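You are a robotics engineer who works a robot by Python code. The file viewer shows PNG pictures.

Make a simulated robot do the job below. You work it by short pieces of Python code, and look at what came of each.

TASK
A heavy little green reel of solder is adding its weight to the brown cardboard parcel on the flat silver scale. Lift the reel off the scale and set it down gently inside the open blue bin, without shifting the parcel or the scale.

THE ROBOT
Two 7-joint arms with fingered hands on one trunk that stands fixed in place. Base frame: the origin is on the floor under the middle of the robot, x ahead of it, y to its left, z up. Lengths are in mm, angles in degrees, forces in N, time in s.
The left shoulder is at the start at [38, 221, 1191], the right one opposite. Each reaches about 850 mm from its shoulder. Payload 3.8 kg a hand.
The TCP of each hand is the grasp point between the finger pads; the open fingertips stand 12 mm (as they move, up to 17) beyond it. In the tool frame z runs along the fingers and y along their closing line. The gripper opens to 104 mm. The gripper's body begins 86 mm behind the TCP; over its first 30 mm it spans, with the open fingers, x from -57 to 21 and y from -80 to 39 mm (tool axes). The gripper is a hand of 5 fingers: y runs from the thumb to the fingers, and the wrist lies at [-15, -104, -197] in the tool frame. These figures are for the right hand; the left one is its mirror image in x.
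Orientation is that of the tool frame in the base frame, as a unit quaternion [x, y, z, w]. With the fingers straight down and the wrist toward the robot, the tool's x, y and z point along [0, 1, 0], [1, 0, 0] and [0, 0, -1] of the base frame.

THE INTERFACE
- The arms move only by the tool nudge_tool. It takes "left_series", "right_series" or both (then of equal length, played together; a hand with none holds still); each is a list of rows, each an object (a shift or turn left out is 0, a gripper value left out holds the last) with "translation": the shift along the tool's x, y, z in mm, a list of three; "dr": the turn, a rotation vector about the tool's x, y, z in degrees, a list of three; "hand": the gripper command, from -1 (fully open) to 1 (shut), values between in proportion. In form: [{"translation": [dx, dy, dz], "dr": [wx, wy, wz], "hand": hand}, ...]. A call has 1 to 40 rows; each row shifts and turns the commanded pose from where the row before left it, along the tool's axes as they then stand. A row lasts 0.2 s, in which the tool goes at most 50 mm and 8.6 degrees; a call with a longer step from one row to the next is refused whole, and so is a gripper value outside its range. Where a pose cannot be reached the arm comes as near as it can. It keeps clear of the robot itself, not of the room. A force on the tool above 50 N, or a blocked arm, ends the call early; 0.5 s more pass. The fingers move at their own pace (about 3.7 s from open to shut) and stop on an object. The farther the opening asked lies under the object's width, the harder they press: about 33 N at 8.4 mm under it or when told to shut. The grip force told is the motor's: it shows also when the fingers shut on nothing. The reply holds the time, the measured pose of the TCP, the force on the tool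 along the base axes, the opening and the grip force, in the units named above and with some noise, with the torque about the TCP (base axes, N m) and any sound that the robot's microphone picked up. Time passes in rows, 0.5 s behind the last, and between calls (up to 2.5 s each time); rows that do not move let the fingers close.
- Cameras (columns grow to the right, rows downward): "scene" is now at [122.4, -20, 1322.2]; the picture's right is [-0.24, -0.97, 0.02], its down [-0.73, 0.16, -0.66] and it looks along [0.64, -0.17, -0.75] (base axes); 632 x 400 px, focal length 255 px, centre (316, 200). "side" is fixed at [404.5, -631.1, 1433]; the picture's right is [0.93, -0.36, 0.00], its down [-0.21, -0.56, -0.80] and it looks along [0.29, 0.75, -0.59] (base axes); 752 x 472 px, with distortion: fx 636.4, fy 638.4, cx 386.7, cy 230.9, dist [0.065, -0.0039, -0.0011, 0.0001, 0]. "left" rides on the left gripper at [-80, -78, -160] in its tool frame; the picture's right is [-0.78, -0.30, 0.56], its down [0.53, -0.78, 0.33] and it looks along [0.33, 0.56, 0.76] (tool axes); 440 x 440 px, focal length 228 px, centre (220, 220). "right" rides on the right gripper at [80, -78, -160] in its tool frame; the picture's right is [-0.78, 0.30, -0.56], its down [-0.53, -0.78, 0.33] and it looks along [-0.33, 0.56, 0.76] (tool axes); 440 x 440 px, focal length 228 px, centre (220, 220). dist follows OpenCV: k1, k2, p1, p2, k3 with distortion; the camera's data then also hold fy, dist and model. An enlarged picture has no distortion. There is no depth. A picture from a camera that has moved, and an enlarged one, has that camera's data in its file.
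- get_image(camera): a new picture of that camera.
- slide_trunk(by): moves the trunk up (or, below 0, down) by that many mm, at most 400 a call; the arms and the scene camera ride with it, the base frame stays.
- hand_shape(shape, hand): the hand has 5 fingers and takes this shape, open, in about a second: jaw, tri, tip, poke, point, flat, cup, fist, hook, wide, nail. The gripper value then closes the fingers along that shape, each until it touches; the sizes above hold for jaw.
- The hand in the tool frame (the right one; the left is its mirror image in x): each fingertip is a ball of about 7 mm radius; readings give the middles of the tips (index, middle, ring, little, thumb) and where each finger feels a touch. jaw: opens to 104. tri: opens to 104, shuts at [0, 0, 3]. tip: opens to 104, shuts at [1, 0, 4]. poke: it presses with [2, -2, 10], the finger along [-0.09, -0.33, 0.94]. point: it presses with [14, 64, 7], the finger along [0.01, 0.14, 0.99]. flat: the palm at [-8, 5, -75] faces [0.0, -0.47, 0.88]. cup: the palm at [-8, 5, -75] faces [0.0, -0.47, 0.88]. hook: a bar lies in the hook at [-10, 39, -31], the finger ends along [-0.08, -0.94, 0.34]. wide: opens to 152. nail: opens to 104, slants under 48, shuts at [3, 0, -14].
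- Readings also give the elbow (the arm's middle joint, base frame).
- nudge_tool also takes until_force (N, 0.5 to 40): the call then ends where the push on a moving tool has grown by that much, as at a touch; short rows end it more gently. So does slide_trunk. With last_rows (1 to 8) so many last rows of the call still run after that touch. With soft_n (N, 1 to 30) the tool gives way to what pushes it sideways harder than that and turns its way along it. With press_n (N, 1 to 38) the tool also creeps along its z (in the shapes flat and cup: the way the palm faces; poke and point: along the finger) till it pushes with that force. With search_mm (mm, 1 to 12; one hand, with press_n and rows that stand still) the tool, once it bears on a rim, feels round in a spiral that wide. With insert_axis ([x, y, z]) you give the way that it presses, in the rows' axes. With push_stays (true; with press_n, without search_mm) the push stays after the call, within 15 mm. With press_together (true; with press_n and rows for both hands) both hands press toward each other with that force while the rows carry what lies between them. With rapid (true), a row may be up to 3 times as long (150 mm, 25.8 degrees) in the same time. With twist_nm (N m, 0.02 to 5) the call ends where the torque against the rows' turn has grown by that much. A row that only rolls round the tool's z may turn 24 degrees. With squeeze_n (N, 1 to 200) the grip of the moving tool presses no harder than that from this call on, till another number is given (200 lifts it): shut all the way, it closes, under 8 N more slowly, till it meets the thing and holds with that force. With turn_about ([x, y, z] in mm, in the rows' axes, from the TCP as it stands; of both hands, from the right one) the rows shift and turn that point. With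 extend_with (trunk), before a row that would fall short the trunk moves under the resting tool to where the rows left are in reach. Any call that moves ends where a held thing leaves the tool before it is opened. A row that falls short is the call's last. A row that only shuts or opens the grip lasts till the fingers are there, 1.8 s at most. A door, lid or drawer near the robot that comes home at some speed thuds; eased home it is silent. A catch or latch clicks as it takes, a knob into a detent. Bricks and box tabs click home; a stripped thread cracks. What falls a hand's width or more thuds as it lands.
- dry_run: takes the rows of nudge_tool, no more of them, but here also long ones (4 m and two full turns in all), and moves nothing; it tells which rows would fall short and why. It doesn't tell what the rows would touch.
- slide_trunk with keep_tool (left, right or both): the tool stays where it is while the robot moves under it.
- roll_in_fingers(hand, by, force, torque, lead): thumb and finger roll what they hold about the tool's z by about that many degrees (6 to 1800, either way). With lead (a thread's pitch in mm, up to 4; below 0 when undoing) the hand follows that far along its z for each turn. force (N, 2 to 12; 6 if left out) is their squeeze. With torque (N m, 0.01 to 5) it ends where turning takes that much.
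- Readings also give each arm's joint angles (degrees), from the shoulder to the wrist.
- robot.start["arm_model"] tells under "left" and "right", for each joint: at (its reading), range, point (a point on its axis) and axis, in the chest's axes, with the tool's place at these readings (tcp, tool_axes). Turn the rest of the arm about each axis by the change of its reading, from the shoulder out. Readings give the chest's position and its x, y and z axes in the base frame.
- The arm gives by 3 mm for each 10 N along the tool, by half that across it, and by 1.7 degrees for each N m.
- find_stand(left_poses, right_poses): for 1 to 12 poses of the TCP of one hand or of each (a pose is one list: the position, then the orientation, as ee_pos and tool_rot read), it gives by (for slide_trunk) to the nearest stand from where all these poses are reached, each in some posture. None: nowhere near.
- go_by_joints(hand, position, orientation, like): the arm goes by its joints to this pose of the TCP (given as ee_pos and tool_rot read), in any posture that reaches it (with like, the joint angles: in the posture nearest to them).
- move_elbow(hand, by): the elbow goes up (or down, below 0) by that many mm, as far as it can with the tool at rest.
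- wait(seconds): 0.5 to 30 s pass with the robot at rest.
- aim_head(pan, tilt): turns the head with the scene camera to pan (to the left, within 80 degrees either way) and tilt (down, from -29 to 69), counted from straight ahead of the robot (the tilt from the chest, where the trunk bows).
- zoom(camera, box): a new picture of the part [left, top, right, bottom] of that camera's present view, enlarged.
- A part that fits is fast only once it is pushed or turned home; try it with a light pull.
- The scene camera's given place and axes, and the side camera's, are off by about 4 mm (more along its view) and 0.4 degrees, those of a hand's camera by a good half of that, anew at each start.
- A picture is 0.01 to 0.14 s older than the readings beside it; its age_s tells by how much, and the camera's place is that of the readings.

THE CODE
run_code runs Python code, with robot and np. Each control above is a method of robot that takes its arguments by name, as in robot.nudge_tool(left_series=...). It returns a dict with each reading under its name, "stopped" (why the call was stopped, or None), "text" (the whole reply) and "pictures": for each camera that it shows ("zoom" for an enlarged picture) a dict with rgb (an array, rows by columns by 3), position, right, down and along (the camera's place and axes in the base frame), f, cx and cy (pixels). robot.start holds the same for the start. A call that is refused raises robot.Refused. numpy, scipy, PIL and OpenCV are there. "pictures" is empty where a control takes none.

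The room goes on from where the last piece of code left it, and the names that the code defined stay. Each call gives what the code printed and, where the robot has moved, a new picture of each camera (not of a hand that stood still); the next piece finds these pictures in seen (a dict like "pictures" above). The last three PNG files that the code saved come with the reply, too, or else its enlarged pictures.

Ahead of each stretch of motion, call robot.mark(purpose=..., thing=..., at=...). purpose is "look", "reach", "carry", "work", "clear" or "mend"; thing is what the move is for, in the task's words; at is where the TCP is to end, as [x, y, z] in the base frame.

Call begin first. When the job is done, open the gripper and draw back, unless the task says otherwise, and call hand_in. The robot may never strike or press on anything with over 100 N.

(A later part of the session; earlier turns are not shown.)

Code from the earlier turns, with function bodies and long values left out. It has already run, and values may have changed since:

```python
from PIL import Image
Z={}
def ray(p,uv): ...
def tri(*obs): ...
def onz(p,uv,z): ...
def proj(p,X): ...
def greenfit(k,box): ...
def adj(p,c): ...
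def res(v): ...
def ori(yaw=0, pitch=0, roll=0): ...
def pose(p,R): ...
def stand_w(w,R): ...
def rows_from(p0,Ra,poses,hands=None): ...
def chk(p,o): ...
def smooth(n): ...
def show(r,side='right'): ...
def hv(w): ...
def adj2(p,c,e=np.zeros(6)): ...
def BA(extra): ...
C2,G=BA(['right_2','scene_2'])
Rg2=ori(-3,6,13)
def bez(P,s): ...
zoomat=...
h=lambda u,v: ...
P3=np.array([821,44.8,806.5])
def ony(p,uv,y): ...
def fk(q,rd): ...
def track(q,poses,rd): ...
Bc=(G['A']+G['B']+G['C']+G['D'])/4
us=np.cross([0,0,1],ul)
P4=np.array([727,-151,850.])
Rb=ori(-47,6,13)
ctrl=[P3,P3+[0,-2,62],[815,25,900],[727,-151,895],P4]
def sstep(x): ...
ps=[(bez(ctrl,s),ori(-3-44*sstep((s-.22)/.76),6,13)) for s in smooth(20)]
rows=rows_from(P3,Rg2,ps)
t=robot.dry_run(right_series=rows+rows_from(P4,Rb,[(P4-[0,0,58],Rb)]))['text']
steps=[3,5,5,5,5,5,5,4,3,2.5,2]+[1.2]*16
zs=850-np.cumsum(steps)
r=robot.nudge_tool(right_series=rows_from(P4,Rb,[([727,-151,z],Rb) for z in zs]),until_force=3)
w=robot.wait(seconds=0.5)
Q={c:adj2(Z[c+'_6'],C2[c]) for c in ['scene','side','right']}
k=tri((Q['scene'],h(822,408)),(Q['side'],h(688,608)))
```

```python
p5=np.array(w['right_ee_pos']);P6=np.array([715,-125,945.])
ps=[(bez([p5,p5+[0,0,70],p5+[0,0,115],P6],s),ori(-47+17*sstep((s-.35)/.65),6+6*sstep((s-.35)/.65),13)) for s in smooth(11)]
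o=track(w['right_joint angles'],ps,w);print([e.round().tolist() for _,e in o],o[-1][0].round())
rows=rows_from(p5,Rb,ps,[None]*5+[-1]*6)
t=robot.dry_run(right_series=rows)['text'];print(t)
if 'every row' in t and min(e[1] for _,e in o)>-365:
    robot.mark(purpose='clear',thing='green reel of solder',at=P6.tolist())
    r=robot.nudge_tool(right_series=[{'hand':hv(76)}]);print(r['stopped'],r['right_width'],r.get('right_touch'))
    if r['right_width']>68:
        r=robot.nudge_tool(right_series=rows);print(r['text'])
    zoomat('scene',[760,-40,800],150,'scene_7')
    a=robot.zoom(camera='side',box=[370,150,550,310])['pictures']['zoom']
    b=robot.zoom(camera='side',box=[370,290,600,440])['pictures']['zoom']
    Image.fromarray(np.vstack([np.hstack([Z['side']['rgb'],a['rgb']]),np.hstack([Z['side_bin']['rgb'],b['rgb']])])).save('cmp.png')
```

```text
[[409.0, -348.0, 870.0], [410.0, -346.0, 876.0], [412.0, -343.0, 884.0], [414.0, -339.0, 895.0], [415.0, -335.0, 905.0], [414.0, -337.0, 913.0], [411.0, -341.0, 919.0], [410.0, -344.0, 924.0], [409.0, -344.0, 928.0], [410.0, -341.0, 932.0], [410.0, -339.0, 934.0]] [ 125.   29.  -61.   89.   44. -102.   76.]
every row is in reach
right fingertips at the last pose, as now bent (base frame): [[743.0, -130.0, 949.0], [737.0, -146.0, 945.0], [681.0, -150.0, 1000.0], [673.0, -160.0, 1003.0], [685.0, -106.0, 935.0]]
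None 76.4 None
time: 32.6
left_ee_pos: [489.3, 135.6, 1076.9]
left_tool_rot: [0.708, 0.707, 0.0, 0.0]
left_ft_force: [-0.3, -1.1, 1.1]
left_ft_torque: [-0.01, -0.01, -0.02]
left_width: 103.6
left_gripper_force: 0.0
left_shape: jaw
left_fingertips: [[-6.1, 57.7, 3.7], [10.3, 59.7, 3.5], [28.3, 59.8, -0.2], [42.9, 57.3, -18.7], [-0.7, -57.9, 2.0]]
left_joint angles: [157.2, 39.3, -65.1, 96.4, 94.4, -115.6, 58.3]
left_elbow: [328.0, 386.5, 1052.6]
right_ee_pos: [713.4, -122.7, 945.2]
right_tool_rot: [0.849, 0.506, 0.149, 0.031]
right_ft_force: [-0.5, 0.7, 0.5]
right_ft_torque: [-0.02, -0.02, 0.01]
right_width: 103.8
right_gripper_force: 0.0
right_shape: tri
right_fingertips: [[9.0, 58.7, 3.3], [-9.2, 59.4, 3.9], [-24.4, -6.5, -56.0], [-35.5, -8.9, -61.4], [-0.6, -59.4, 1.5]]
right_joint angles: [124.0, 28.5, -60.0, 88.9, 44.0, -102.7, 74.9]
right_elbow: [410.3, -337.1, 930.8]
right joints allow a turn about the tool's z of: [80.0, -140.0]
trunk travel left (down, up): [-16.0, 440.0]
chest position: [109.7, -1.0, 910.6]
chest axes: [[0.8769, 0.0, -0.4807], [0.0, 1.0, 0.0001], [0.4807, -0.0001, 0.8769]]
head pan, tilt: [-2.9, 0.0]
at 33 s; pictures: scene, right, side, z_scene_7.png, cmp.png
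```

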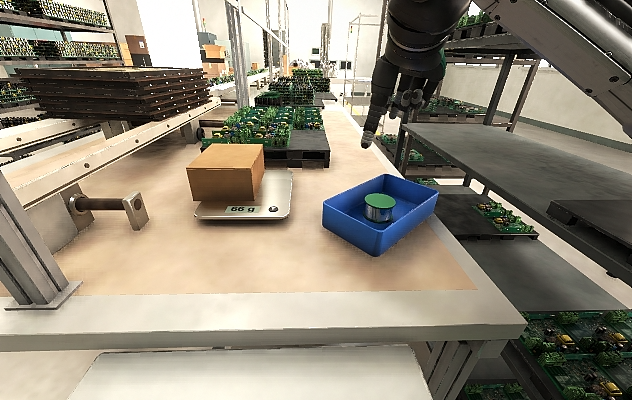

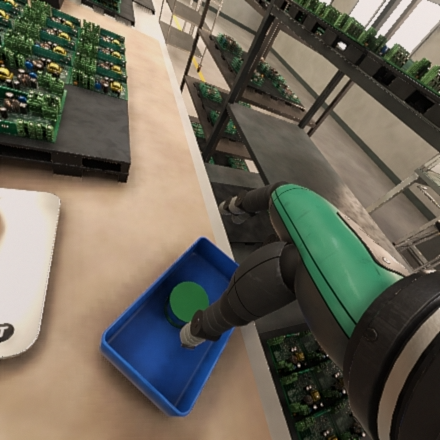

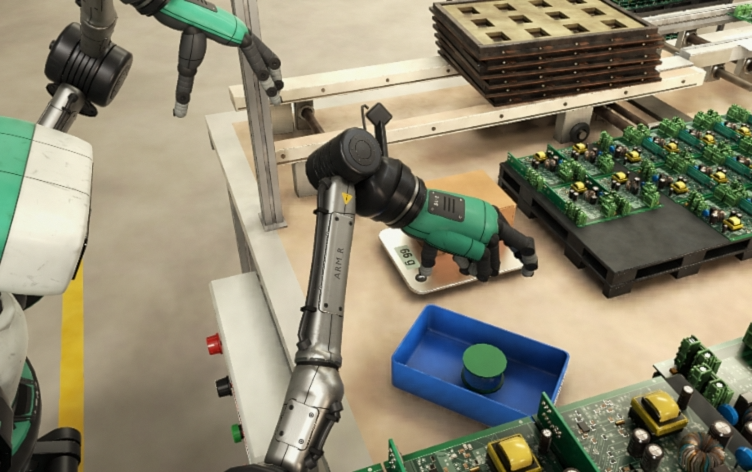

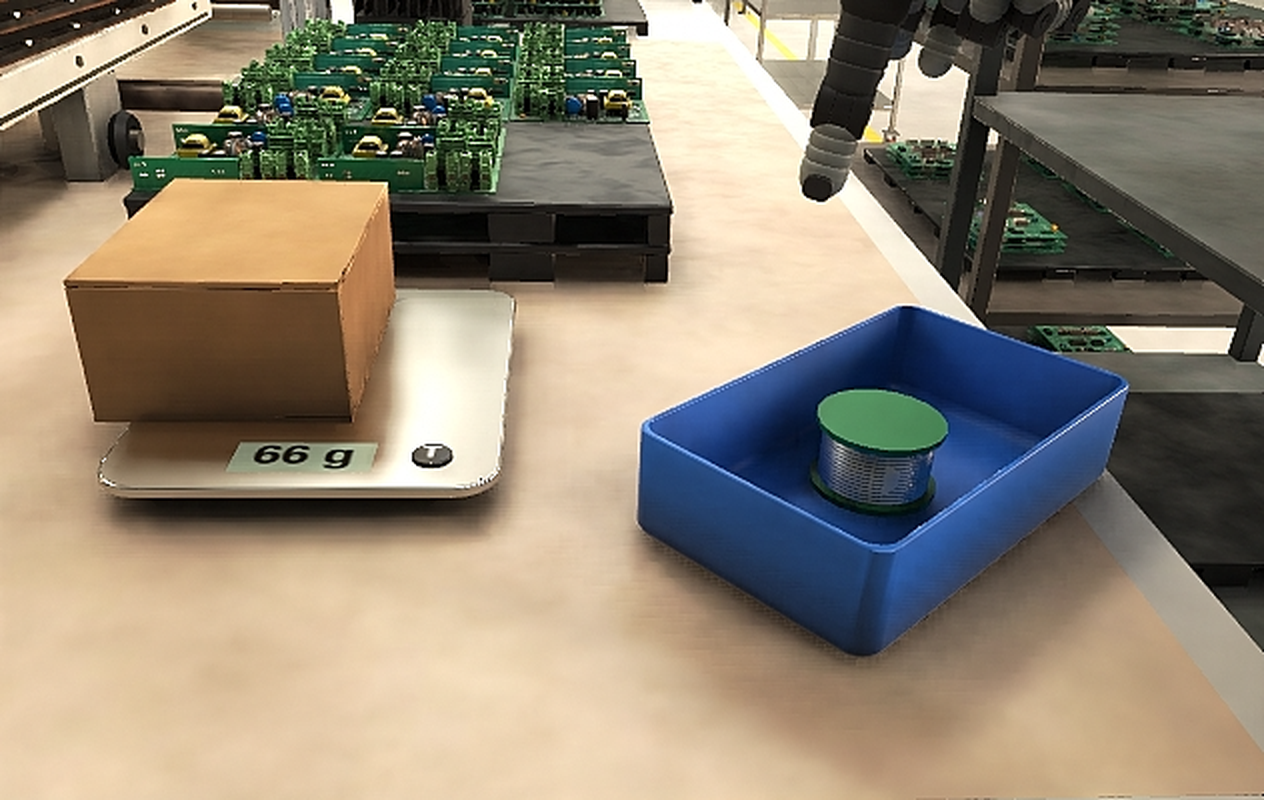

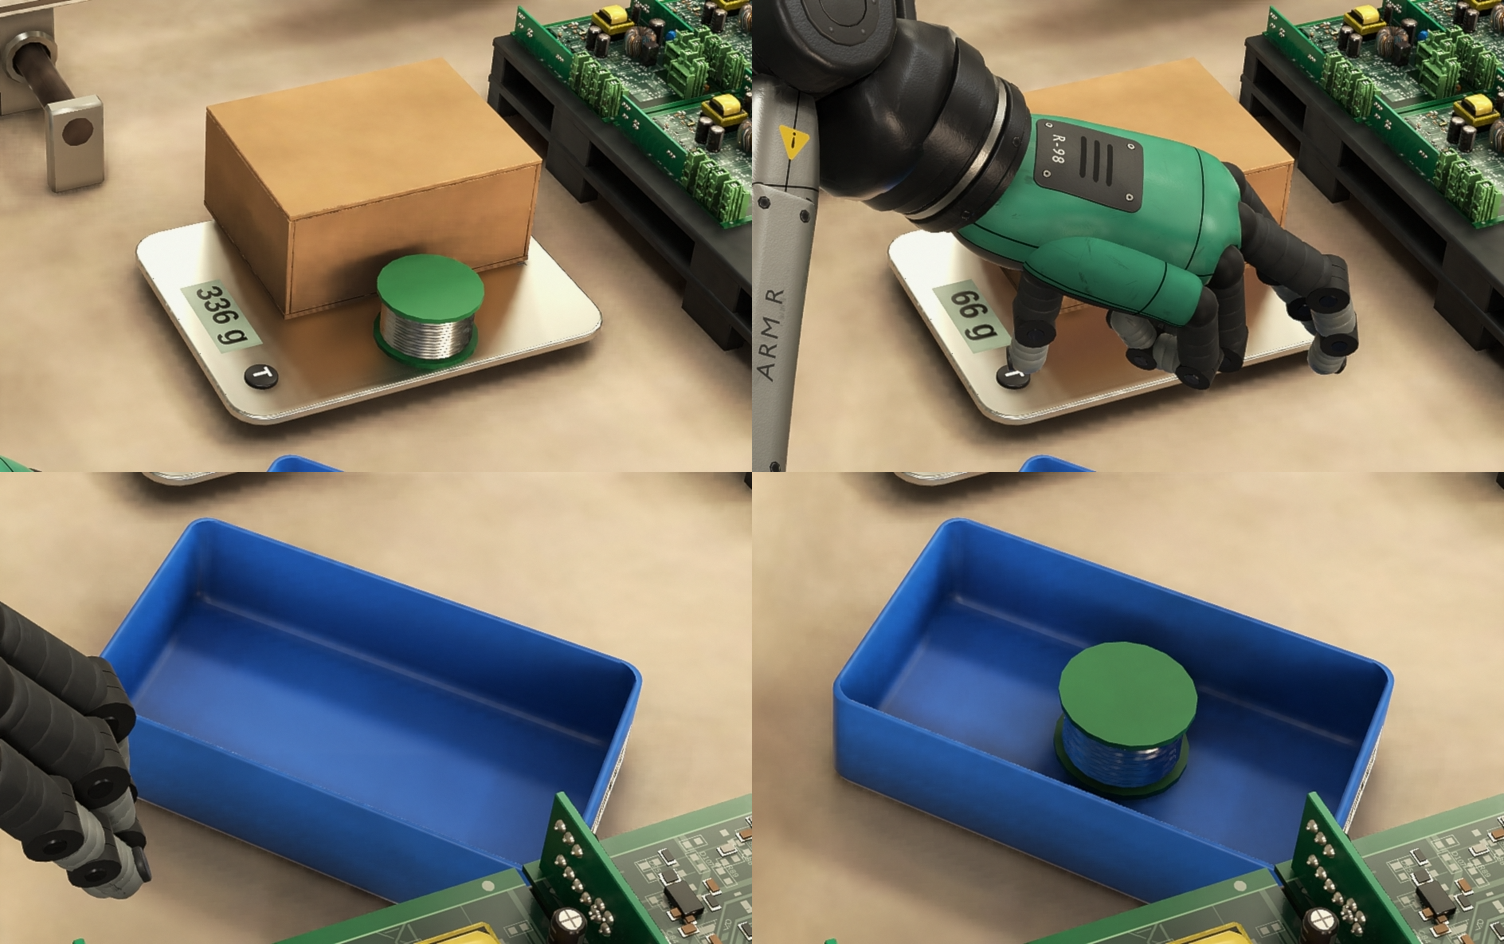

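Request:
hand_in()

```text
Handed in.
```

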